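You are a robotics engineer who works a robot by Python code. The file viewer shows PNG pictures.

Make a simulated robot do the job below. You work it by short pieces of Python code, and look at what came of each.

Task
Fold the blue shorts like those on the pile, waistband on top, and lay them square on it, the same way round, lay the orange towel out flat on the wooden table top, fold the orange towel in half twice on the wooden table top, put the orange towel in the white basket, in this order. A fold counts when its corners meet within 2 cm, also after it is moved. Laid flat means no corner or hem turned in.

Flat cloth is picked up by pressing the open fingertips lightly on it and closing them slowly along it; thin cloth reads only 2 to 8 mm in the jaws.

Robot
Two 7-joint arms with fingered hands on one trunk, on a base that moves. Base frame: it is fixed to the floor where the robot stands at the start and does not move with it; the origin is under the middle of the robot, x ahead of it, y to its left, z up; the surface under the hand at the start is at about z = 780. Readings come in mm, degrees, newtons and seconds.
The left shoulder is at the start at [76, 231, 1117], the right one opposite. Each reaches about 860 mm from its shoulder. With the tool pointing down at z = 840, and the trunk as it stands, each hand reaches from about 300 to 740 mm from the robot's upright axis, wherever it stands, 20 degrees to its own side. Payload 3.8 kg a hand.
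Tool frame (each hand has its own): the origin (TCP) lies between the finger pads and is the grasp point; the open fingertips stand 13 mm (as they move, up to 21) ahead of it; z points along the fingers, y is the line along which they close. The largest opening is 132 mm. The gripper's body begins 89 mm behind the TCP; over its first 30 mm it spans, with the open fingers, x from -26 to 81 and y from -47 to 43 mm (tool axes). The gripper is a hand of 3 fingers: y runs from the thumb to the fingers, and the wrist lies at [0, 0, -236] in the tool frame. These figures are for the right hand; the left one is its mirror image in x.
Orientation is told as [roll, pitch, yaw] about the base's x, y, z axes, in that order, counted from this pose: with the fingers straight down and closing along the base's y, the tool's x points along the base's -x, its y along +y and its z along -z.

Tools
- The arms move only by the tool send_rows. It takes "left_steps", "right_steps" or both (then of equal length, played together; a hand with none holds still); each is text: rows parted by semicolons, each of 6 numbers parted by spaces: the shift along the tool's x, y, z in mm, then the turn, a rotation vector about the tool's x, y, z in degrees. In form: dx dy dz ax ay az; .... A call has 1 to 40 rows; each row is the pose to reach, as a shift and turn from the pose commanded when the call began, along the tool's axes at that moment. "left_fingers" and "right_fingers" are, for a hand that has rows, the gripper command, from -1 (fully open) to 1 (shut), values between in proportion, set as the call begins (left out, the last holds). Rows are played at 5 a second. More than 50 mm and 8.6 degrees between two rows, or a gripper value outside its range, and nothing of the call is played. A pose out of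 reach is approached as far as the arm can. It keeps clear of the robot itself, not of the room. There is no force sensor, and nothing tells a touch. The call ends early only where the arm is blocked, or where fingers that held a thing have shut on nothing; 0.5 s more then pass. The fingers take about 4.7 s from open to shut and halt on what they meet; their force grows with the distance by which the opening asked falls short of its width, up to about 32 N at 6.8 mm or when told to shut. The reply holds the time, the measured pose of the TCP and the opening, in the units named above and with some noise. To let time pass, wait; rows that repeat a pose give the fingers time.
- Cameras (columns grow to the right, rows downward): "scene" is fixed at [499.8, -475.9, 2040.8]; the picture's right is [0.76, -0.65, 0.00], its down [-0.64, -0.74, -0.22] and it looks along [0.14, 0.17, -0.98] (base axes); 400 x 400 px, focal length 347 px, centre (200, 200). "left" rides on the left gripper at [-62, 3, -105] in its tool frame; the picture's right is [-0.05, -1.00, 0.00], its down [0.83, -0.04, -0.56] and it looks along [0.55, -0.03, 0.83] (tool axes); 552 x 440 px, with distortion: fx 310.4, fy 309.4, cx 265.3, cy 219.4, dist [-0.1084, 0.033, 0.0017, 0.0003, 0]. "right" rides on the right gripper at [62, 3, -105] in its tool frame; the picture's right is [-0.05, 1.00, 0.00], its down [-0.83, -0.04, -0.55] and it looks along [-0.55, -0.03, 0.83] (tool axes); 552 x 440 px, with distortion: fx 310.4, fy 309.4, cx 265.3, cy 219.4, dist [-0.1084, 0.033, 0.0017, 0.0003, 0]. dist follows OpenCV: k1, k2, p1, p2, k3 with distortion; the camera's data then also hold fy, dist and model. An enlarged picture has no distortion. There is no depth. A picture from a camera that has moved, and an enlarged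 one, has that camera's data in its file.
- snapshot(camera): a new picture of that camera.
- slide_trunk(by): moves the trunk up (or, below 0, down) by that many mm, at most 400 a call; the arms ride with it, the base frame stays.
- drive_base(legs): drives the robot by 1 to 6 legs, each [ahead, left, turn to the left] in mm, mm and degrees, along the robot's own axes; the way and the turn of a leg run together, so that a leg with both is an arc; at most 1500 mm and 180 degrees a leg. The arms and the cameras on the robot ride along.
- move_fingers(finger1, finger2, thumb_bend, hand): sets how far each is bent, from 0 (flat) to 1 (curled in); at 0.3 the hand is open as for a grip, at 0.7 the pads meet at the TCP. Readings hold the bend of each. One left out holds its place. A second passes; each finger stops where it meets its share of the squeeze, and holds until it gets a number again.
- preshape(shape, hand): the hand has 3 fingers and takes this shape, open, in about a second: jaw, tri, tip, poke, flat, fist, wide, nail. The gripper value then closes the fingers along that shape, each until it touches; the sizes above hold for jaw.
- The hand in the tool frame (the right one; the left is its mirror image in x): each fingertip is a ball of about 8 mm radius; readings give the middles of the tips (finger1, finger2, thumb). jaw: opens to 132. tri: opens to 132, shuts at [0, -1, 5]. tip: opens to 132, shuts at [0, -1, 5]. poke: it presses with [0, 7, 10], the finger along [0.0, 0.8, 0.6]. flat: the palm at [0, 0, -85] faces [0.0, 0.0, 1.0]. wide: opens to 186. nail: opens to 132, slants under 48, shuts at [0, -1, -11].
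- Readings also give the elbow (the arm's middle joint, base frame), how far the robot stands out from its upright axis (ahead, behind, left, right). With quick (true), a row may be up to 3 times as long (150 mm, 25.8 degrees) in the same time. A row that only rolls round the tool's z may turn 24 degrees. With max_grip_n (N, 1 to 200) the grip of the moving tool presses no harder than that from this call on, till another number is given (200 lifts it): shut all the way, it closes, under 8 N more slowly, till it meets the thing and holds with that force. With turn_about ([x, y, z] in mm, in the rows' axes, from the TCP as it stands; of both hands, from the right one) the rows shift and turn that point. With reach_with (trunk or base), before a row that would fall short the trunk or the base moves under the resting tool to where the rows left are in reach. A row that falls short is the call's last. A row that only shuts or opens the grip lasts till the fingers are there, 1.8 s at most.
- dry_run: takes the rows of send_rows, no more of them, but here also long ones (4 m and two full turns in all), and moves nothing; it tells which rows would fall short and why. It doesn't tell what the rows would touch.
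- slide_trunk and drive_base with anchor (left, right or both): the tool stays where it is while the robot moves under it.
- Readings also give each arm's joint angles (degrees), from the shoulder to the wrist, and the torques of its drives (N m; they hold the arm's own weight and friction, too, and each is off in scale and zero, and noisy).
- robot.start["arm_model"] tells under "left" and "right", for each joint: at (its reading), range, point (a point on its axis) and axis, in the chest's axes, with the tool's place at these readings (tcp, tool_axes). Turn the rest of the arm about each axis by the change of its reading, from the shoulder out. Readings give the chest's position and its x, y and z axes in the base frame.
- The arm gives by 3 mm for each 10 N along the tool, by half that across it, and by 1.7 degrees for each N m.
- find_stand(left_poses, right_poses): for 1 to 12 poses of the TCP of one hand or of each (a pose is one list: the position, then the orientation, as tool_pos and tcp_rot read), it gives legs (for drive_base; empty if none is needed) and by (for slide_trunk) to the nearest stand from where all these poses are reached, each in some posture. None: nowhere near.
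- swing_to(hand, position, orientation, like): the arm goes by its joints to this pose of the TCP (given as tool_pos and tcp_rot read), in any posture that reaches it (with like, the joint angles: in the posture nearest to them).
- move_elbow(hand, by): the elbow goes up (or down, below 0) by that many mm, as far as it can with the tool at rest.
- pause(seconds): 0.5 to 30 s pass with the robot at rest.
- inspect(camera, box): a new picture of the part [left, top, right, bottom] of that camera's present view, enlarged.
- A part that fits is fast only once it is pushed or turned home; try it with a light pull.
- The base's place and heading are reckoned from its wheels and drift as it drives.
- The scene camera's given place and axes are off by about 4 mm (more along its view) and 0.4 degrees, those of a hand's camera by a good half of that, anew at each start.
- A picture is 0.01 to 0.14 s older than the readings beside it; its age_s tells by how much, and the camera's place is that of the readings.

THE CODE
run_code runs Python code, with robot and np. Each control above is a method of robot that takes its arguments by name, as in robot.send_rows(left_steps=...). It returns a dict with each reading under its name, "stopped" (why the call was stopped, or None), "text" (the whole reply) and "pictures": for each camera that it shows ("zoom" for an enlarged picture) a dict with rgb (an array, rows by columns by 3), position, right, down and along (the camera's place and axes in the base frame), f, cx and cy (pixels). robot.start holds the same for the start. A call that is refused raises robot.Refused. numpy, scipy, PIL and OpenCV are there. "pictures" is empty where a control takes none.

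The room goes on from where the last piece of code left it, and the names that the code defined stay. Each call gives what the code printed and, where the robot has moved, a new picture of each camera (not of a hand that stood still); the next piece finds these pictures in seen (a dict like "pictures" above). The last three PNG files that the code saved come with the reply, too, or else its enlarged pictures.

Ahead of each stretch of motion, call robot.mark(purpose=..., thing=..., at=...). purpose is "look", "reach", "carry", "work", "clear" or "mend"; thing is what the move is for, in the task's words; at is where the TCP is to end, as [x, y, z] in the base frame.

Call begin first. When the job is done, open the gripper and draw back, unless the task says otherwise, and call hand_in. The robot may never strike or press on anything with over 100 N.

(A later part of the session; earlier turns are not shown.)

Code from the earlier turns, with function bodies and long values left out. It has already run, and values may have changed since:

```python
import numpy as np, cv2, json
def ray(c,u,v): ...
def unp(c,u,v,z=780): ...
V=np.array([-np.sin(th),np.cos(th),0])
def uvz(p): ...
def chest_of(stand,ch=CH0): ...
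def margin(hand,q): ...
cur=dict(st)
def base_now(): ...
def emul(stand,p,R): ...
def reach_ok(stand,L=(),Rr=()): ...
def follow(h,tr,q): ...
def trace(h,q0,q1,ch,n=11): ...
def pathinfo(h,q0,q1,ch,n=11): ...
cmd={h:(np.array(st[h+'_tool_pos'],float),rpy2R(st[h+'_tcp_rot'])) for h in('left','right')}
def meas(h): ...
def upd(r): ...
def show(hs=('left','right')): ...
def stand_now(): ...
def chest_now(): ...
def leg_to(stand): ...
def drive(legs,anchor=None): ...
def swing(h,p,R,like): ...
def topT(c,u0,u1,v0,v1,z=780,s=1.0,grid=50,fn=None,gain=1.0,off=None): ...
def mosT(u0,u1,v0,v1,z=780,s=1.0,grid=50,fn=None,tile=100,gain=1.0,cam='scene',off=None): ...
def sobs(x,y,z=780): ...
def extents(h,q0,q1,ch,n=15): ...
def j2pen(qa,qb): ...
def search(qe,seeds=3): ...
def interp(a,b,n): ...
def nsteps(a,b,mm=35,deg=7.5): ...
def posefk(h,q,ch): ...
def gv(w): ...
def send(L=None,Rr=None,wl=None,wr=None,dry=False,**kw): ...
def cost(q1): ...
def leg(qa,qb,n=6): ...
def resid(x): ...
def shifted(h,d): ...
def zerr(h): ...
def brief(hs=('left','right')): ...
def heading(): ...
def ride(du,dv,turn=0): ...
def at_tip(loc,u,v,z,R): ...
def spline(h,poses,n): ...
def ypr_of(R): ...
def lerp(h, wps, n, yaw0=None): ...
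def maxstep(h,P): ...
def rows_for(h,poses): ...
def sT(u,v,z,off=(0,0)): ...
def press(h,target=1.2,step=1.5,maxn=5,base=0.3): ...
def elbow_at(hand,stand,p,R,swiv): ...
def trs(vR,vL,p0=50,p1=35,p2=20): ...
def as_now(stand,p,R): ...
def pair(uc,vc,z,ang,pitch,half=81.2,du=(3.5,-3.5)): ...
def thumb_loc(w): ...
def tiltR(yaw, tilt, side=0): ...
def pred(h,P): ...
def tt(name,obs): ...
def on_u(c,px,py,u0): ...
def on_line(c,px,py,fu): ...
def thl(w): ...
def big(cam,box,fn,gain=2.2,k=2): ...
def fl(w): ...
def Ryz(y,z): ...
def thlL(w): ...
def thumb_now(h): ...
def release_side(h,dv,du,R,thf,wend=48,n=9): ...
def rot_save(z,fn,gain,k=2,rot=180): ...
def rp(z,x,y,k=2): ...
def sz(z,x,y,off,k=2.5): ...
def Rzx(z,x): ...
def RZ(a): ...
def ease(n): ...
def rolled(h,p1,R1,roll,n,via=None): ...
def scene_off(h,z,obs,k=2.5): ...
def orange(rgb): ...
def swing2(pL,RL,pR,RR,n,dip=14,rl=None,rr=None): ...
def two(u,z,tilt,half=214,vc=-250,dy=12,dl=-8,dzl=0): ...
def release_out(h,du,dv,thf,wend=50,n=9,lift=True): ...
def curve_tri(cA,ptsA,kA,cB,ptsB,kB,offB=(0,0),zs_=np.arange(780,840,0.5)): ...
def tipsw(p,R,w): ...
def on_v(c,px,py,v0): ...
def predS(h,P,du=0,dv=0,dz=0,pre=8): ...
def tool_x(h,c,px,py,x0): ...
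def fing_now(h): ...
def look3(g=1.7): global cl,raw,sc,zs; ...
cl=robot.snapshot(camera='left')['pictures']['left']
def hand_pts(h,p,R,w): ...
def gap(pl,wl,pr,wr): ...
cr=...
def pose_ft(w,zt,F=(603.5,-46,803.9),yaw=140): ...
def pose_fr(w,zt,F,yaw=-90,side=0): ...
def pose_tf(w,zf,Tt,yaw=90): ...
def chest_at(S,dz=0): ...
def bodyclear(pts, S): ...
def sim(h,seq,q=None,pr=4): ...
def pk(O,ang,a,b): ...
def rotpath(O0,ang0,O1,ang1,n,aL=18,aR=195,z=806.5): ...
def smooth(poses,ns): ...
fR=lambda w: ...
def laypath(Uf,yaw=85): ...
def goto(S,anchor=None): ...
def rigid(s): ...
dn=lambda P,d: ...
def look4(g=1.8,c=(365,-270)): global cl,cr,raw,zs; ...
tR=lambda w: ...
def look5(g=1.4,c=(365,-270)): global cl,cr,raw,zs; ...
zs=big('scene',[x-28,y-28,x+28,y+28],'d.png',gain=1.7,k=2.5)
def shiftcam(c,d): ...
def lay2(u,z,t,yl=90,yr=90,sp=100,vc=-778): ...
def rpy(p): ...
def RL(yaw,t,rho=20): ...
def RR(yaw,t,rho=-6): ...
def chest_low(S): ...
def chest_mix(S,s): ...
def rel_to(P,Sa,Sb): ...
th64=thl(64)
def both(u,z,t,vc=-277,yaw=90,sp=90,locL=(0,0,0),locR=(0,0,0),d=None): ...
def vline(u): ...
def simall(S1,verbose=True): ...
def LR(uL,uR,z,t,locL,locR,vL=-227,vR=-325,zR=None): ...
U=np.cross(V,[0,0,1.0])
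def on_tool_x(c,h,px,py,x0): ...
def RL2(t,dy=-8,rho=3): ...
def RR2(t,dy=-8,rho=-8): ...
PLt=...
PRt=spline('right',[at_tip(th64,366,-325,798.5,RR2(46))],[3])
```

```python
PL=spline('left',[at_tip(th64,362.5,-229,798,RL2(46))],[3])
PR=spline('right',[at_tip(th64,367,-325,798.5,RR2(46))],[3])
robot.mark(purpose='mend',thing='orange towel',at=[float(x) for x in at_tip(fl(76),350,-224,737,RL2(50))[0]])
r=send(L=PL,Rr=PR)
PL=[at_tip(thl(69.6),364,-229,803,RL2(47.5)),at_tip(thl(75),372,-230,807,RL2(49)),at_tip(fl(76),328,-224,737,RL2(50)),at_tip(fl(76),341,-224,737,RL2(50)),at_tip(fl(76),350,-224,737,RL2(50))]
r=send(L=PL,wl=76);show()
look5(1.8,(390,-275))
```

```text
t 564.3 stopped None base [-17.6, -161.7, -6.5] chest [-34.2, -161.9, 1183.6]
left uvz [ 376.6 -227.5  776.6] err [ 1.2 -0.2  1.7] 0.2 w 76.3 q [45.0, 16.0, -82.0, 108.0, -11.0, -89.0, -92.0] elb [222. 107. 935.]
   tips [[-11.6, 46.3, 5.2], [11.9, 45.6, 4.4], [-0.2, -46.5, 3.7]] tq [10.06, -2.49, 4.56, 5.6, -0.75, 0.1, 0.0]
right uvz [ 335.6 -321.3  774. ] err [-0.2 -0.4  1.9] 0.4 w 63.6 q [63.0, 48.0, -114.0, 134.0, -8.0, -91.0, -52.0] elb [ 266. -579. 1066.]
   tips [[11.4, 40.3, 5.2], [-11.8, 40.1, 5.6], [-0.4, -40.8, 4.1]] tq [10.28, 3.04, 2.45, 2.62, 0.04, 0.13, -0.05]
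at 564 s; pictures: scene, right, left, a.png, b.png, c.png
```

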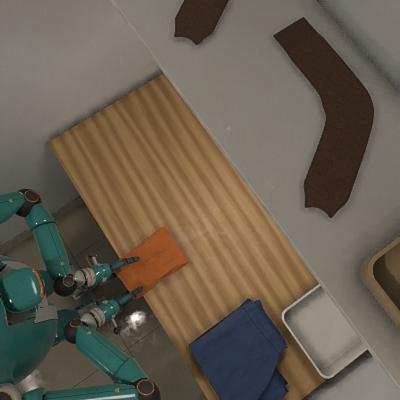

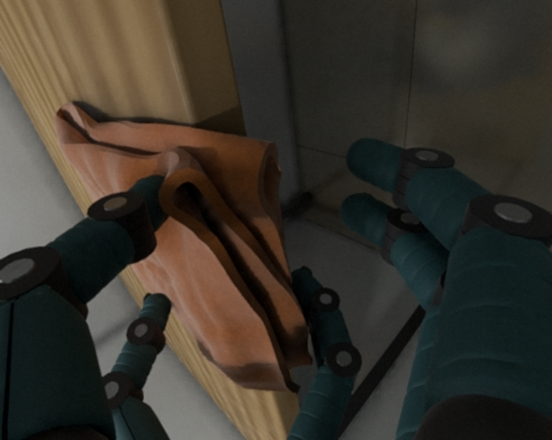

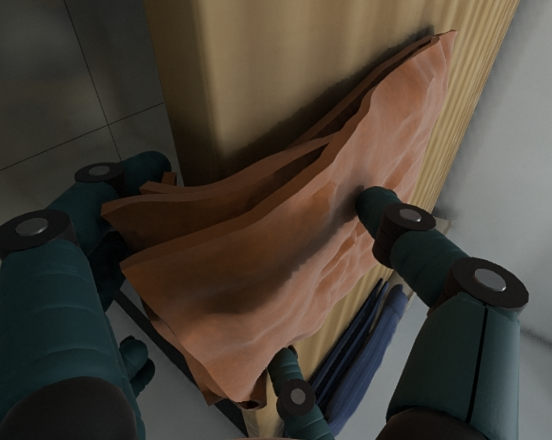

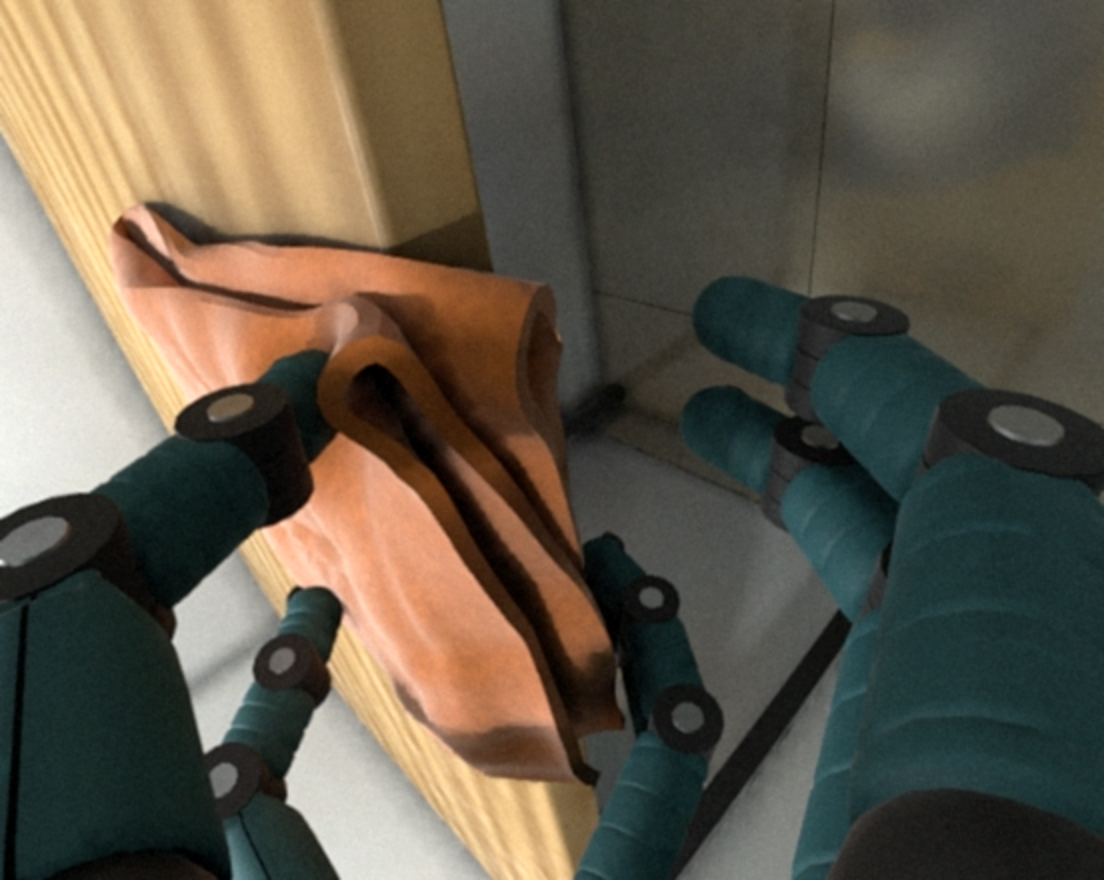

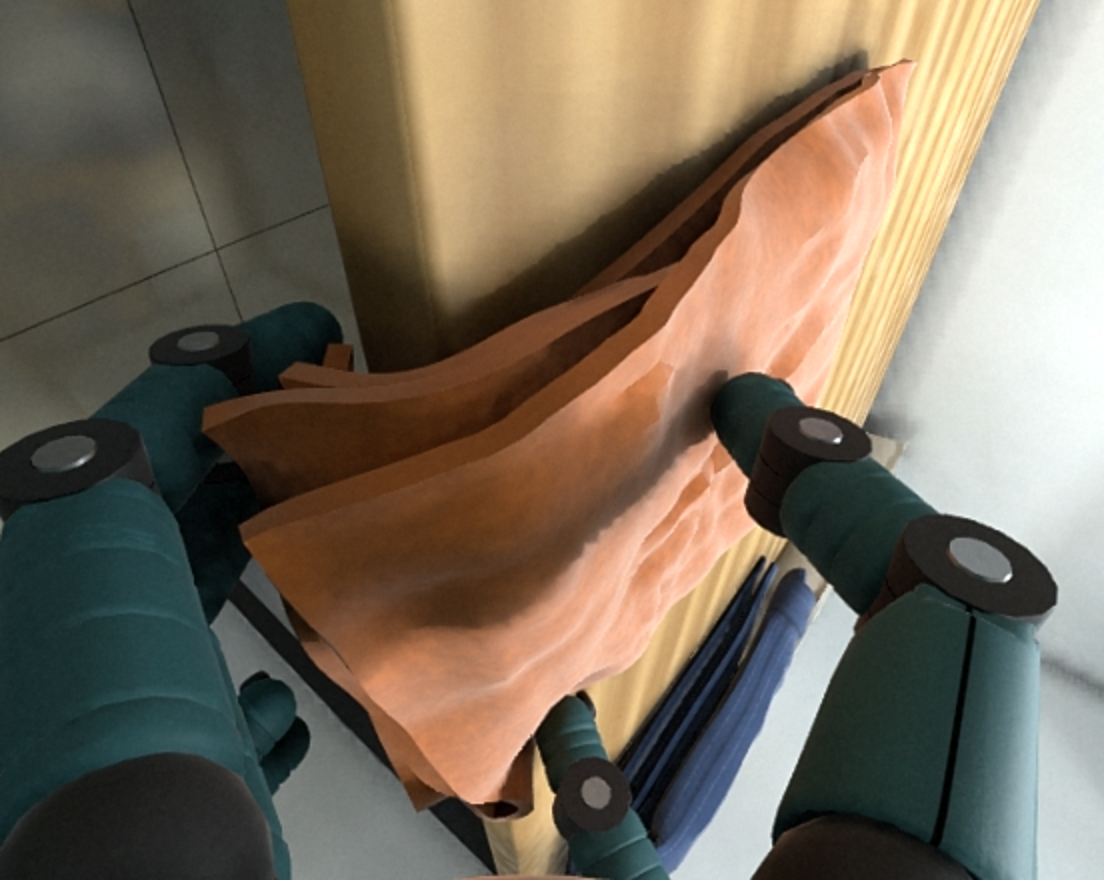

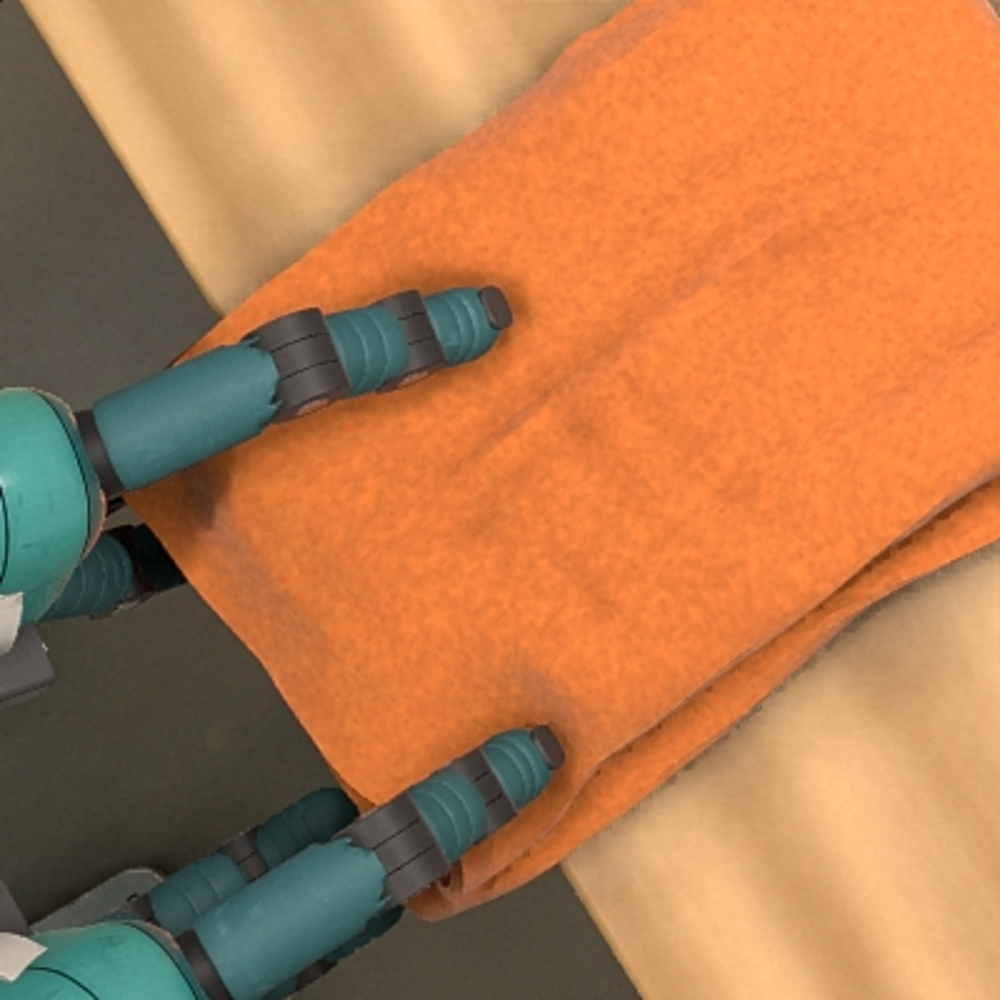

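```python
zl=big('left',[90,130,230,270],'b.png',gain=3.0,k=2.5)
print(uvz(cl['position']).round())
for v in (-202,-206,-210): print(v,'L1',on_v(cl,340/2,346/2,v),'L2',on_v(cl,286/2,374/2,v+6),'L3',on_v(cl,204/2,418/2,v+6),'L4',on_v(cl,244/2,535/2,v))
for uu in (352,355,358): print(uu,'bottom',on_u(cl,366/2,360/2,uu),on_u(cl,300/2,50/2,uu),'top',on_u(cl,440/2,300/2,uu))
print(scene_off('left',zs,{2:(476,322)}))
p,R=meas('left');print([uvz(p+R@np.array(t_)).round(1).tolist() for t_ in cur['left_fingertips']])
```

```text
[ 306. -150.  839.]
-202 L1 [346.0, -202.0, 765.0] L2 [333.0, -196.0, 773.0] L3 [322.0, -196.0, 772.0] L4 [317.0, -202.0, 786.0]
-206 L1 [349.0, -206.0, 759.0] L2 [336.0, -200.0, 767.0] L3 [323.0, -200.0, 766.0] L4 [317.0, -206.0, 782.0]
-210 L1 [352.0, -210.0, 753.0] L2 [338.0, -204.0, 761.0] L3 [325.0, -204.0, 761.0] L4 [318.0, -210.0, 778.0]
352 bottom [352.0, -210.0, 761.0] [352.0, -162.0, 763.0] top [352.0, -191.0, 783.0]
355 bottom [355.0, -213.0, 756.0] [355.0, -163.0, 758.0] top [355.0, -193.0, 779.0]
358 bottom [358.0, -217.0, 751.0] [358.0, -164.0, 753.0] top [358.0, -196.0, 776.0]
off [[0.9, 4.0, 0.0]]
[0.86268636 3.96447706]
[[353.0, -212.8, 737.4], [348.7, -235.9, 739.2], [409.0, -232.0, 809.8]]
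at 564 s; pictures: b.png
```

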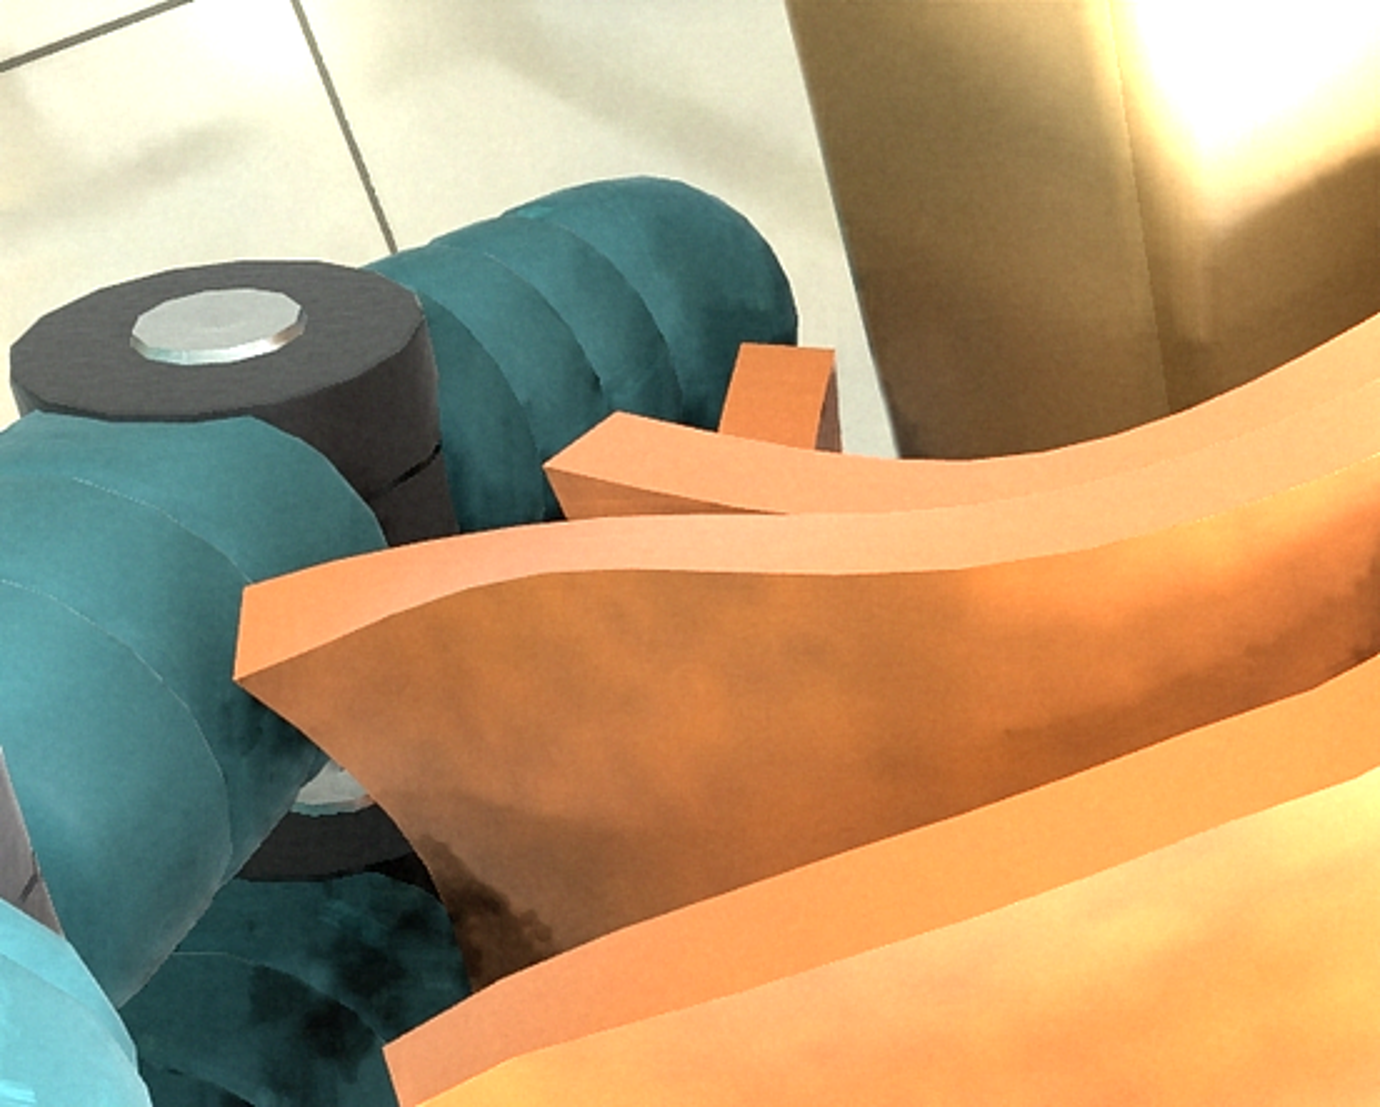

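```python
R50=RL2(50);f76=np.array([0,46,4.8])
PL=[at_tip(f76,u,-224,z,R50) for u,z in [(356,738),(357,744),(353,745),(348,747),(344,750.5),(340.5,754.5)]]
robot.mark(purpose='reach',thing='orange towel',at=[float(x) for x in PL[-1][0]])
r=send(L=PL);show(('left',))
look5(1.8,(390,-275))
zl=big('left',[90,110,260,280],'c.png',gain=3.0,k=2.5)
```

```text
t 565.9 stopped None base [-17.6, -161.7, -6.5] chest [-34.2, -161.8, 1183.6]
left uvz [ 366.6 -227.6  794.1] err [ 0.4 -0.2  1.3] 0.2 w 76.9 q [46.0, 16.0, -82.0, 112.0, -11.0, -93.0, -93.0] elb [224. 106. 936.]
   tips [[-11.6, 46.3, 5.2], [11.9, 45.6, 4.4], [-0.2, -46.5, 3.7]] tq [9.87, -3.48, 4.14, 5.29, -0.74, 0.09, 0.05]
at 566 s; pictures: scene, left, a.png, b.png, c.png
```

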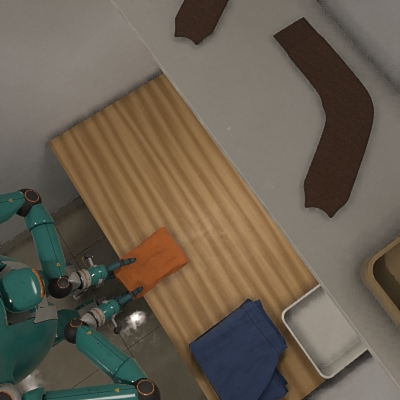

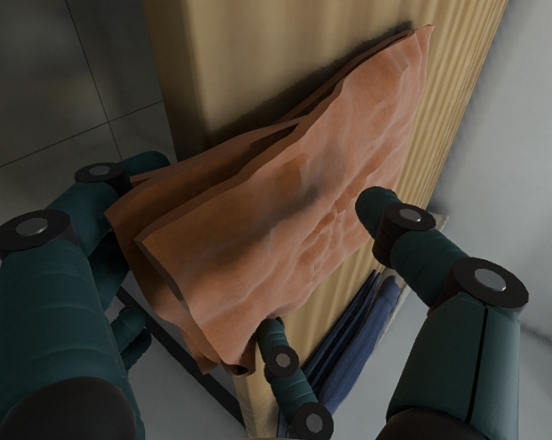

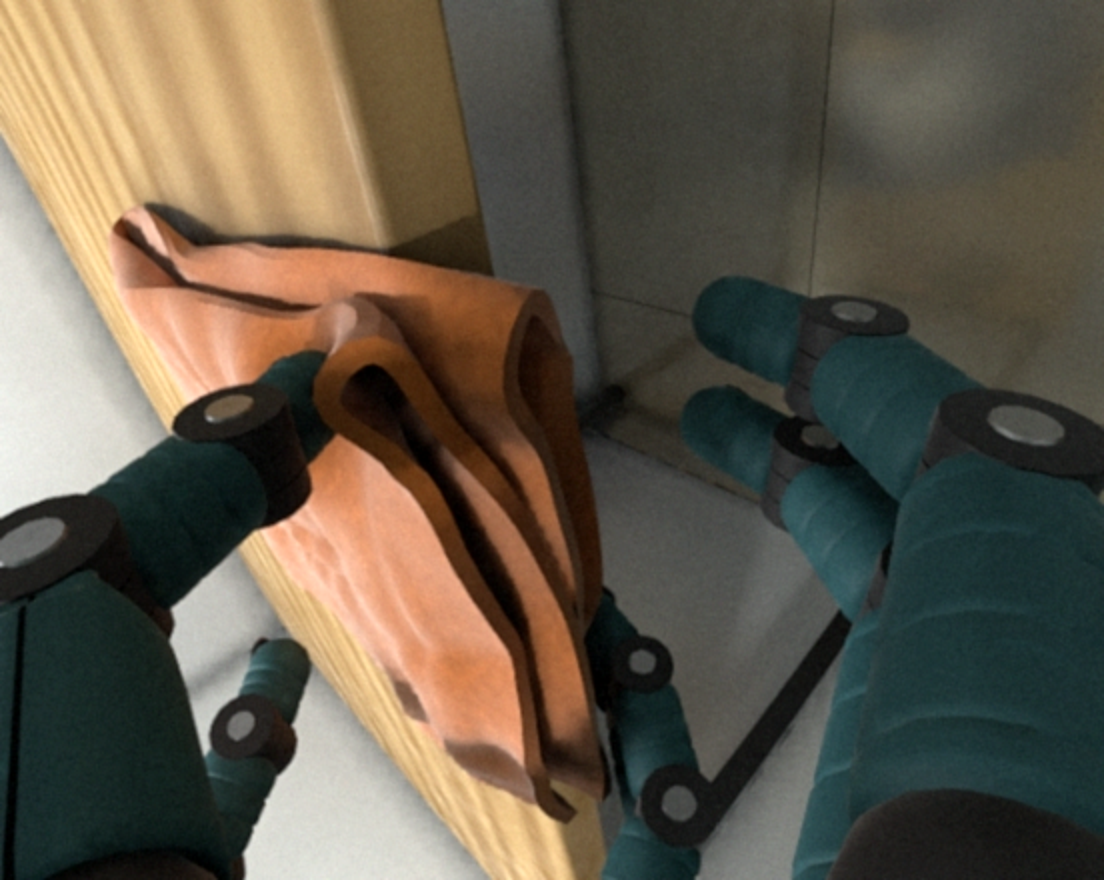

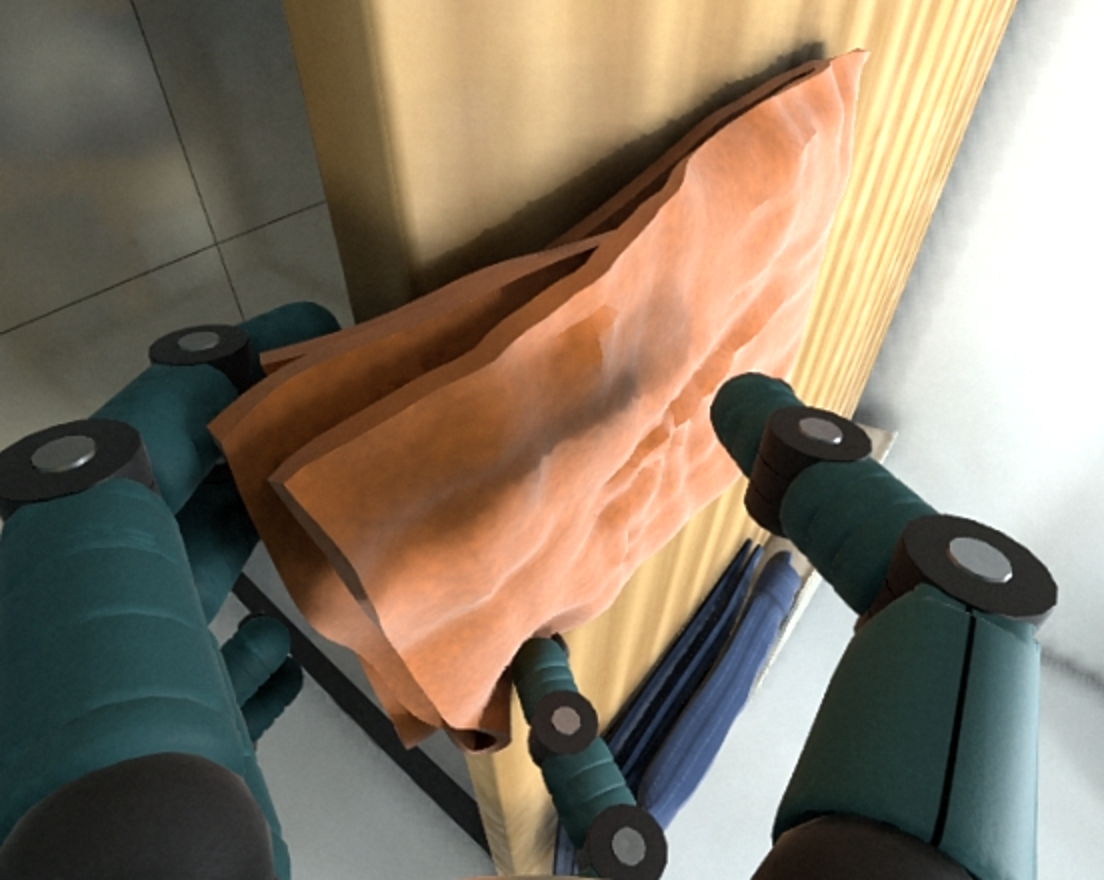

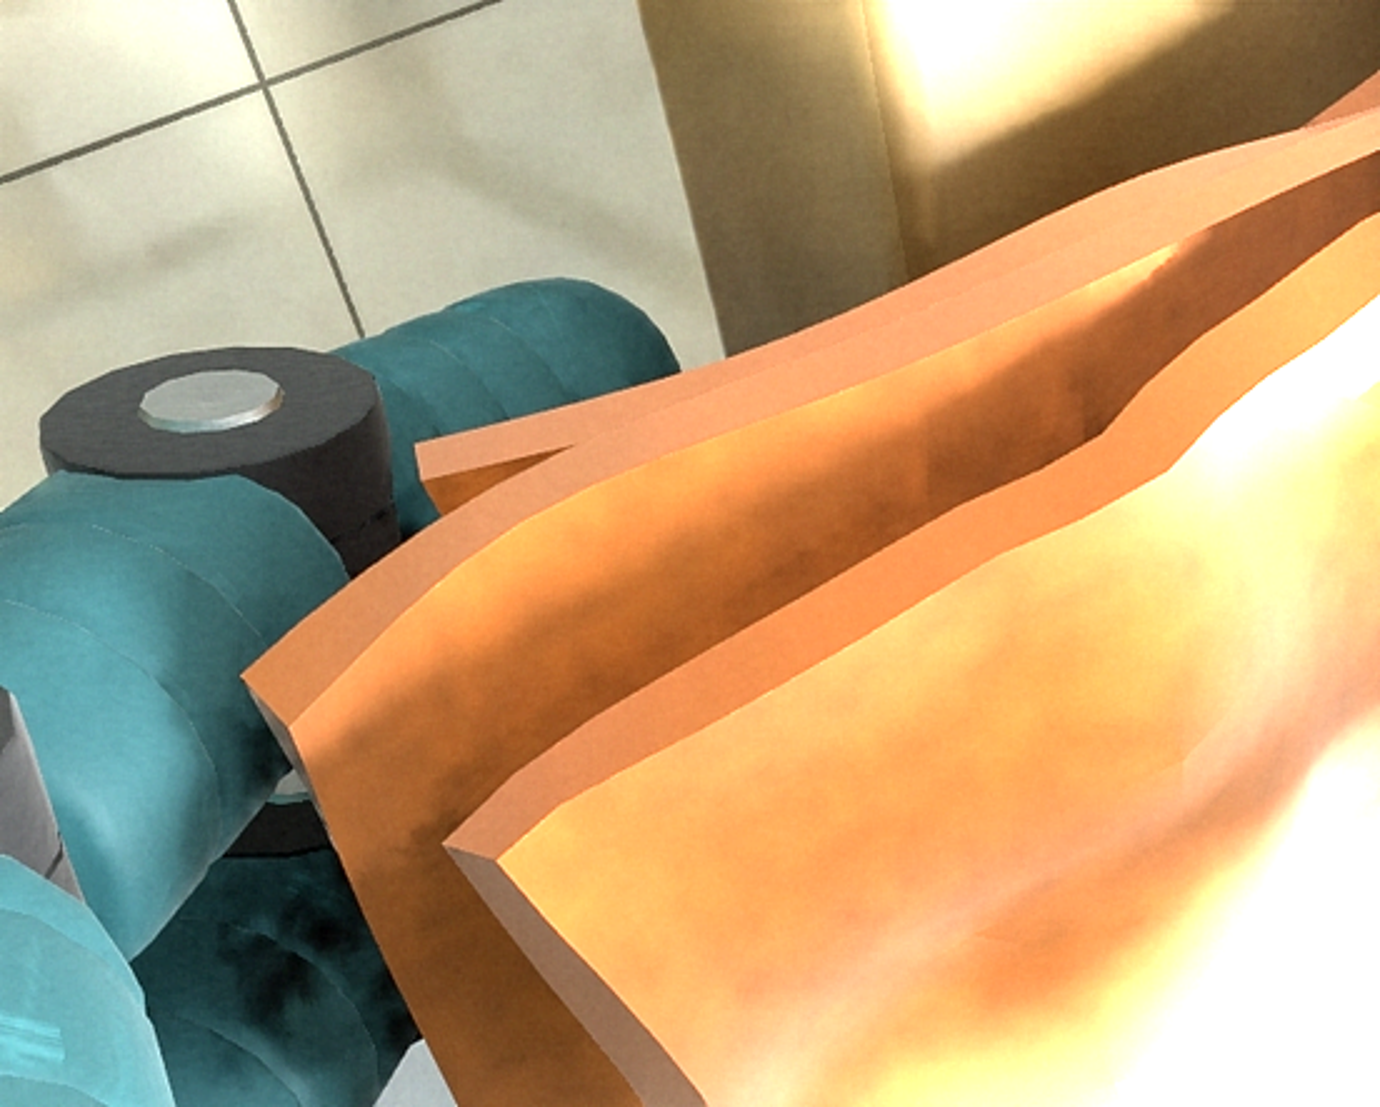

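```python
print('L2',on_v(cl,264/2,358/2,-200),'L3',on_v(cl,212/2,432/2,-200),'L4',on_v(cl,276/2,484/2,-206))
ws=[70.4,64.8,59.2,53.6,52]
PL=[at_tip(fl(w),u,-224,z,RL2(t)) for w,(u,z,t) in zip(ws,[(336,758.5,50),(331.5,763,49),(328,767.5,48),(326,771,47),(326,772,46)])]
robot.mark(purpose='reach',thing='orange towel',at=[float(x) for x in PL[-1][0]])
r=send(L=PL,wl=52);show(('left',))
look5(1.8,(390,-275))
zl=big('left',[110,110,280,280],'c.png',gain=3.0,k=2.5)
```

```text
L2 [326.0, -200.0, 778.0] L3 [313.0, -200.0, 787.0] L4 [315.0, -206.0, 795.0]
t 567.2 stopped None base [-17.6, -161.7, -6.5] chest [-34.1, -161.9, 1183.6]
left uvz [ 346.5 -226.8  800.6] err [ 0.8 -0.3  1.2] 0.4 w 51.8 q [45.0, 15.0, -81.0, 115.0, -8.0, -97.0, -95.0] elb [222. 103. 934.]
   tips [[-12.4, 32.4, 5.0], [12.2, 33.9, 4.4], [0.4, -35.6, 4.8]] tq [10.24, -3.15, 4.55, 4.91, -0.65, 0.18, 0.02]
at 567 s; pictures: scene, left, a.png, b.png, c.png
```

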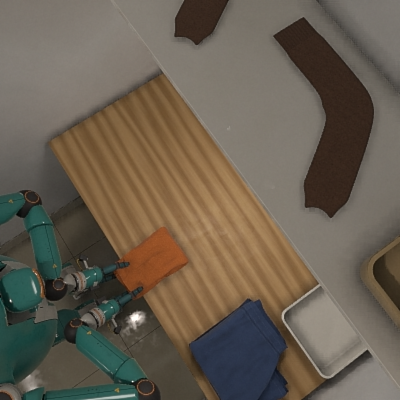

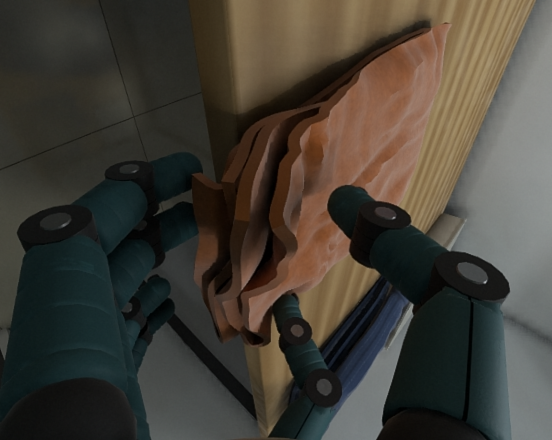

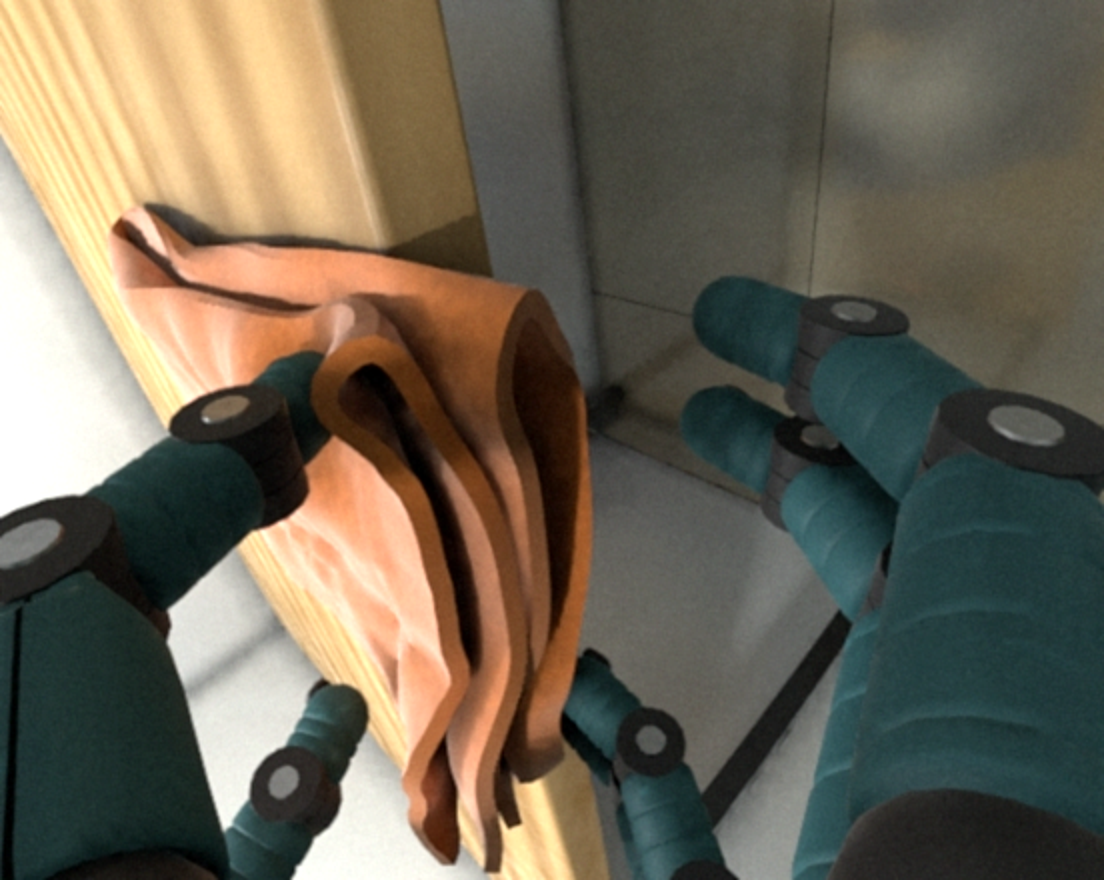

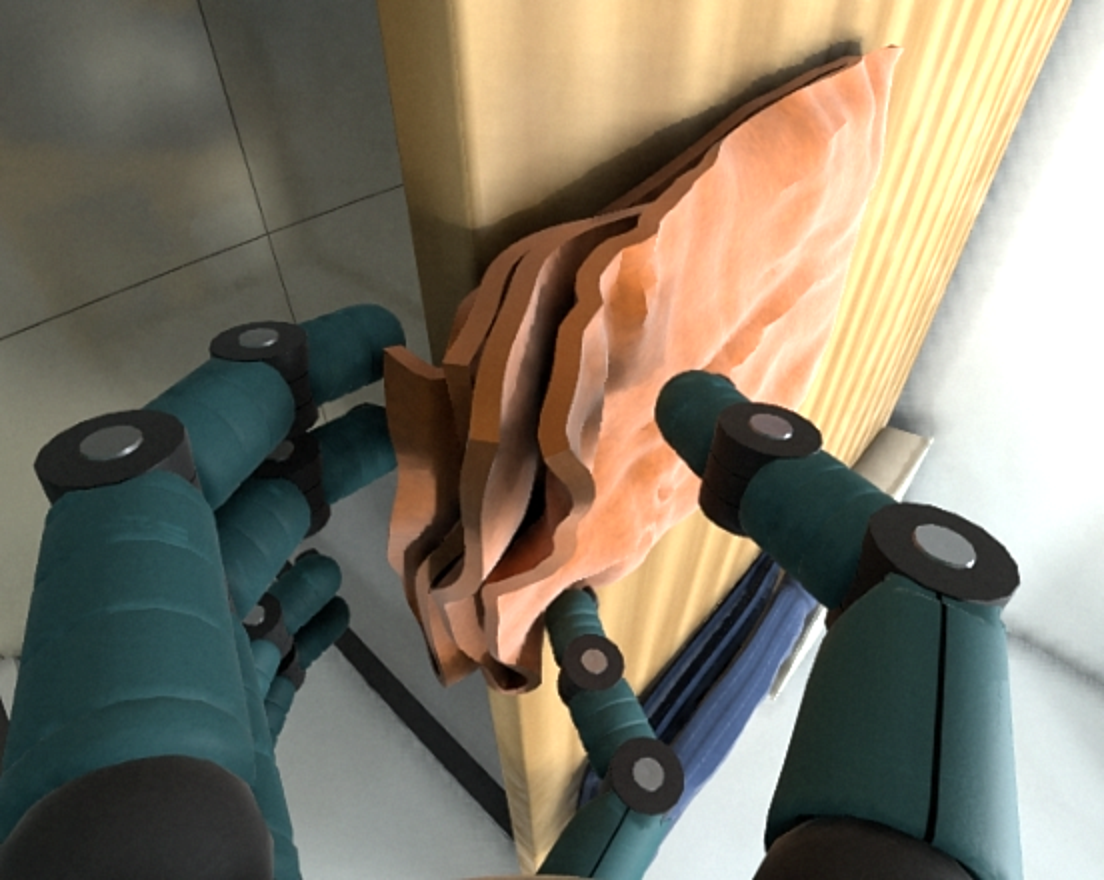

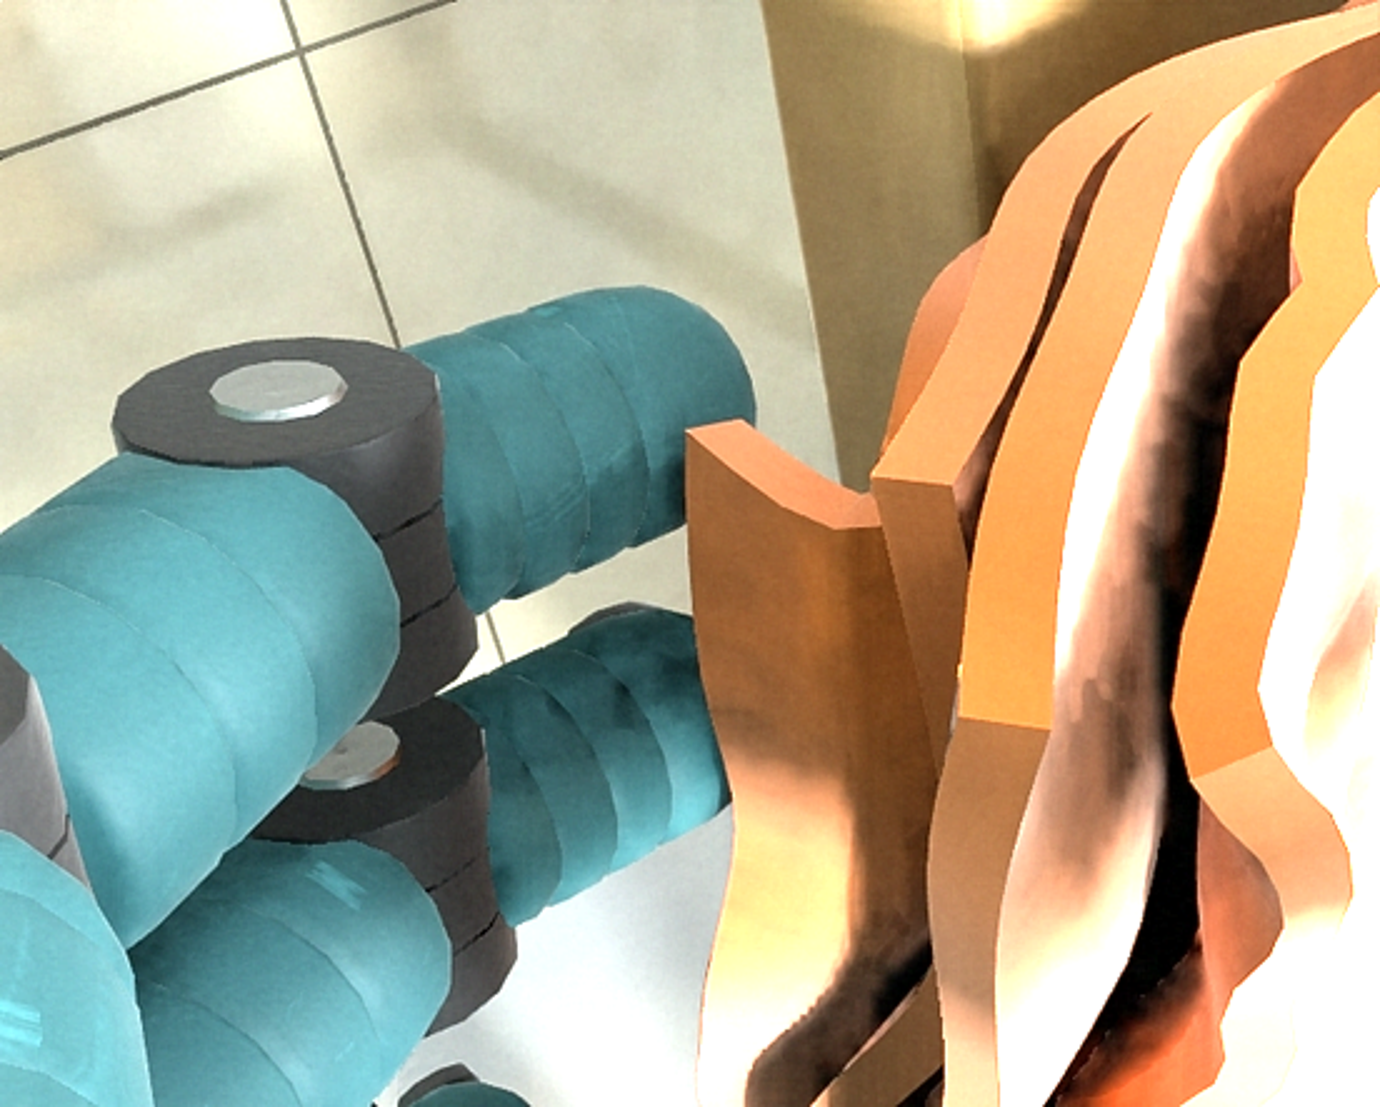

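```python
k=2.5
for v in (-203,-207): print(v,'hem',on_v(zl,715/k,425/k,v),'crease',on_v(zl,868/k,505/k,v),'L2',on_v(zl,915/k,480/k,v+6),'L3',on_v(zl,1005/k,722/k,v+6),'L4',on_v(zl,1232/k,765/k,v))
print('hem at inner',on_v(zl,720/k,740/k,-232),on_v(zl,720/k,740/k,-236))
crl=shiftcam(cr,(-2.0,3.0))
tt('L3',[(cl,484/2,442/2),(crl,492/2,868/2)]);tt('L4',[(cl,556/2,456/2),(crl,447/2,862/2)]);tt('L2',[(cl,457/2,365/2),(crl,513/2,825/2)]);tt('L1',[(cl,396/2,348/2),(crl,562/2,765/2)])
p,R=meas('left');print([uvz(p+R@np.array(t_)).round(1).tolist() for t_ in cur['left_fingertips']])
print({k_:v_ for k_,v_ in cur.items() if 'bend' in k_})
print(cur['text'][:1500])
```

```text
-203 hem [322.0, -203.0, 795.0] crease [323.0, -203.0, 806.0] L2 [321.0, -197.0, 813.0] L3 [313.0, -197.0, 827.0] L4 [321.0, -203.0, 830.0]
-207 hem [325.0, -207.0, 789.0] crease [326.0, -207.0, 801.0] L2 [324.0, -201.0, 808.0] L3 [316.0, -201.0, 823.0] L4 [324.0, -207.0, 827.0]
hem at inner [324.0, -232.0, 784.0] [326.0, -236.0, 780.0]
L3 [ 319.9 -205.8  821.4] [2.4 2.4]
L4 [ 327.6 -210.3  828.2] [3.2 3.2]
L2 [ 325.6 -201.5  809.9] [2.3 2.3]
L1 [ 326.2 -206.9  790.7] [1. 1.]
[[330.1, -212.3, 773.3], [324.3, -236.2, 773.4], [374.2, -231.4, 823.1]]
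{'left_bend': [0.55, 0.54, 0.54], 'right_bend': [0.51, 0.51, 0.5]}
time: 567.2
left_tool_pos: [318.6, -264.6, 800.6]
left_tcp_rot: [-46.4, 1.9, 73.5]
left_gripper_width: 51.8
left_shape: jaw
left_bend: [0.55, 0.54, 0.54]
left_fingertips: [[-12.4, 32.4, 5.0], [12.2, 33.9, 4.4], [0.4, -35.6, 4.8]]
left_joint angles: [45.1, 15.0, -80.7, 115.2, -7.6, -96.9, -94.7]
left_joint torques: [10.24, -3.15, 4.55, 4.91, -0.65, 0.18, 0.02]
left_elbow: [232.1, 77.1, 933.9]
right_tool_pos: [297.1, -357.4, 773.6]
right_tcp_rot: [-46.6, -5.5, 81.3]
right_gripper_width: 64.0
right_shape: jaw
right_bend: [0.51, 0.51, 0.5]
right_fingertips: [[11.4, 40.3, 5.2], [-11.8, 40.1, 5.6], [0.5, -42.1, 4.1]]
right_joint angles: [63.3, 47.4, -113.6, 133.6, -8.3, -91.1, -51.5]
right_joint torques: [10.96, 3.55, 2.19, 2.77, 0.03, -0.01, 0.02]
right_elbow: [199.1, -605.0, 1066.0]
left joints allow a turn about the tool's z of: [150.0, -120.0]
trunk travel left (down, up): [-482.0, -1.0]
robot x, y, heading: [-17.6, -161.7, -6.5]
stands out: [380.0, 280.0, 330.0, 490.0]
chest position: [-34.1, -161.9, 1183.6]
chest axes: [[0.9866, -0.1118, -0.1192], [0.1126, 0.9936, -0.0001], [0.1184, -0.0134, 0.9929]]
at 567 s; pictures: none, as the robot has not moved
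```

```python
tin=np.array(cur['left_fingertips'][1]);p,R=cmd['left'];Pin=uvz(p+R@tin)
PL=[at_tip(tin,*Pin,RL2(46,rho=r_)) for r_ in (9,15)]
robot.mark(purpose='mend',thing='orange towel',at=[float(x) for x in PL[-1][0]])
r=send(L=PL)
r=upd(robot.move_fingers(finger1=0.635,hand='left'));show(('left',));print(cur['left_bend'])
p,R=meas('left');print([uvz(p+R@np.array(t_)).round(1).tolist() for t_ in cur['left_fingertips']])
look5(1.8,(390,-275))
zl=big('left',[130,110,320,300],'c.png',gain=3.0,k=2.5)
```

```text
t 569.1 stopped None base [-17.6, -161.7, -6.5] chest [-34.4, -161.9, 1183.6]
left uvz [ 347.7 -226.6  799.4] err [ 0.1 -0.3  1.8] 0.3 w 42.1 q [44.0, 24.0, -80.0, 120.0, -6.0, -81.0, -94.0] elb [221. 154. 944.]
   tips [[-11.9, 21.3, 5.2], [12.2, 33.9, 4.4], [0.4, -35.6, 4.8]] tq [9.78, -1.64, 4.19, 5.83, -0.77, 0.21, 0.05]
[0.62, 0.54, 0.54]
[[340.3, -215.3, 778.4], [323.5, -236.3, 774.2], [375.1, -232.0, 822.0]]
at 569 s; pictures: scene, left, a.png, b.png, c.png
```

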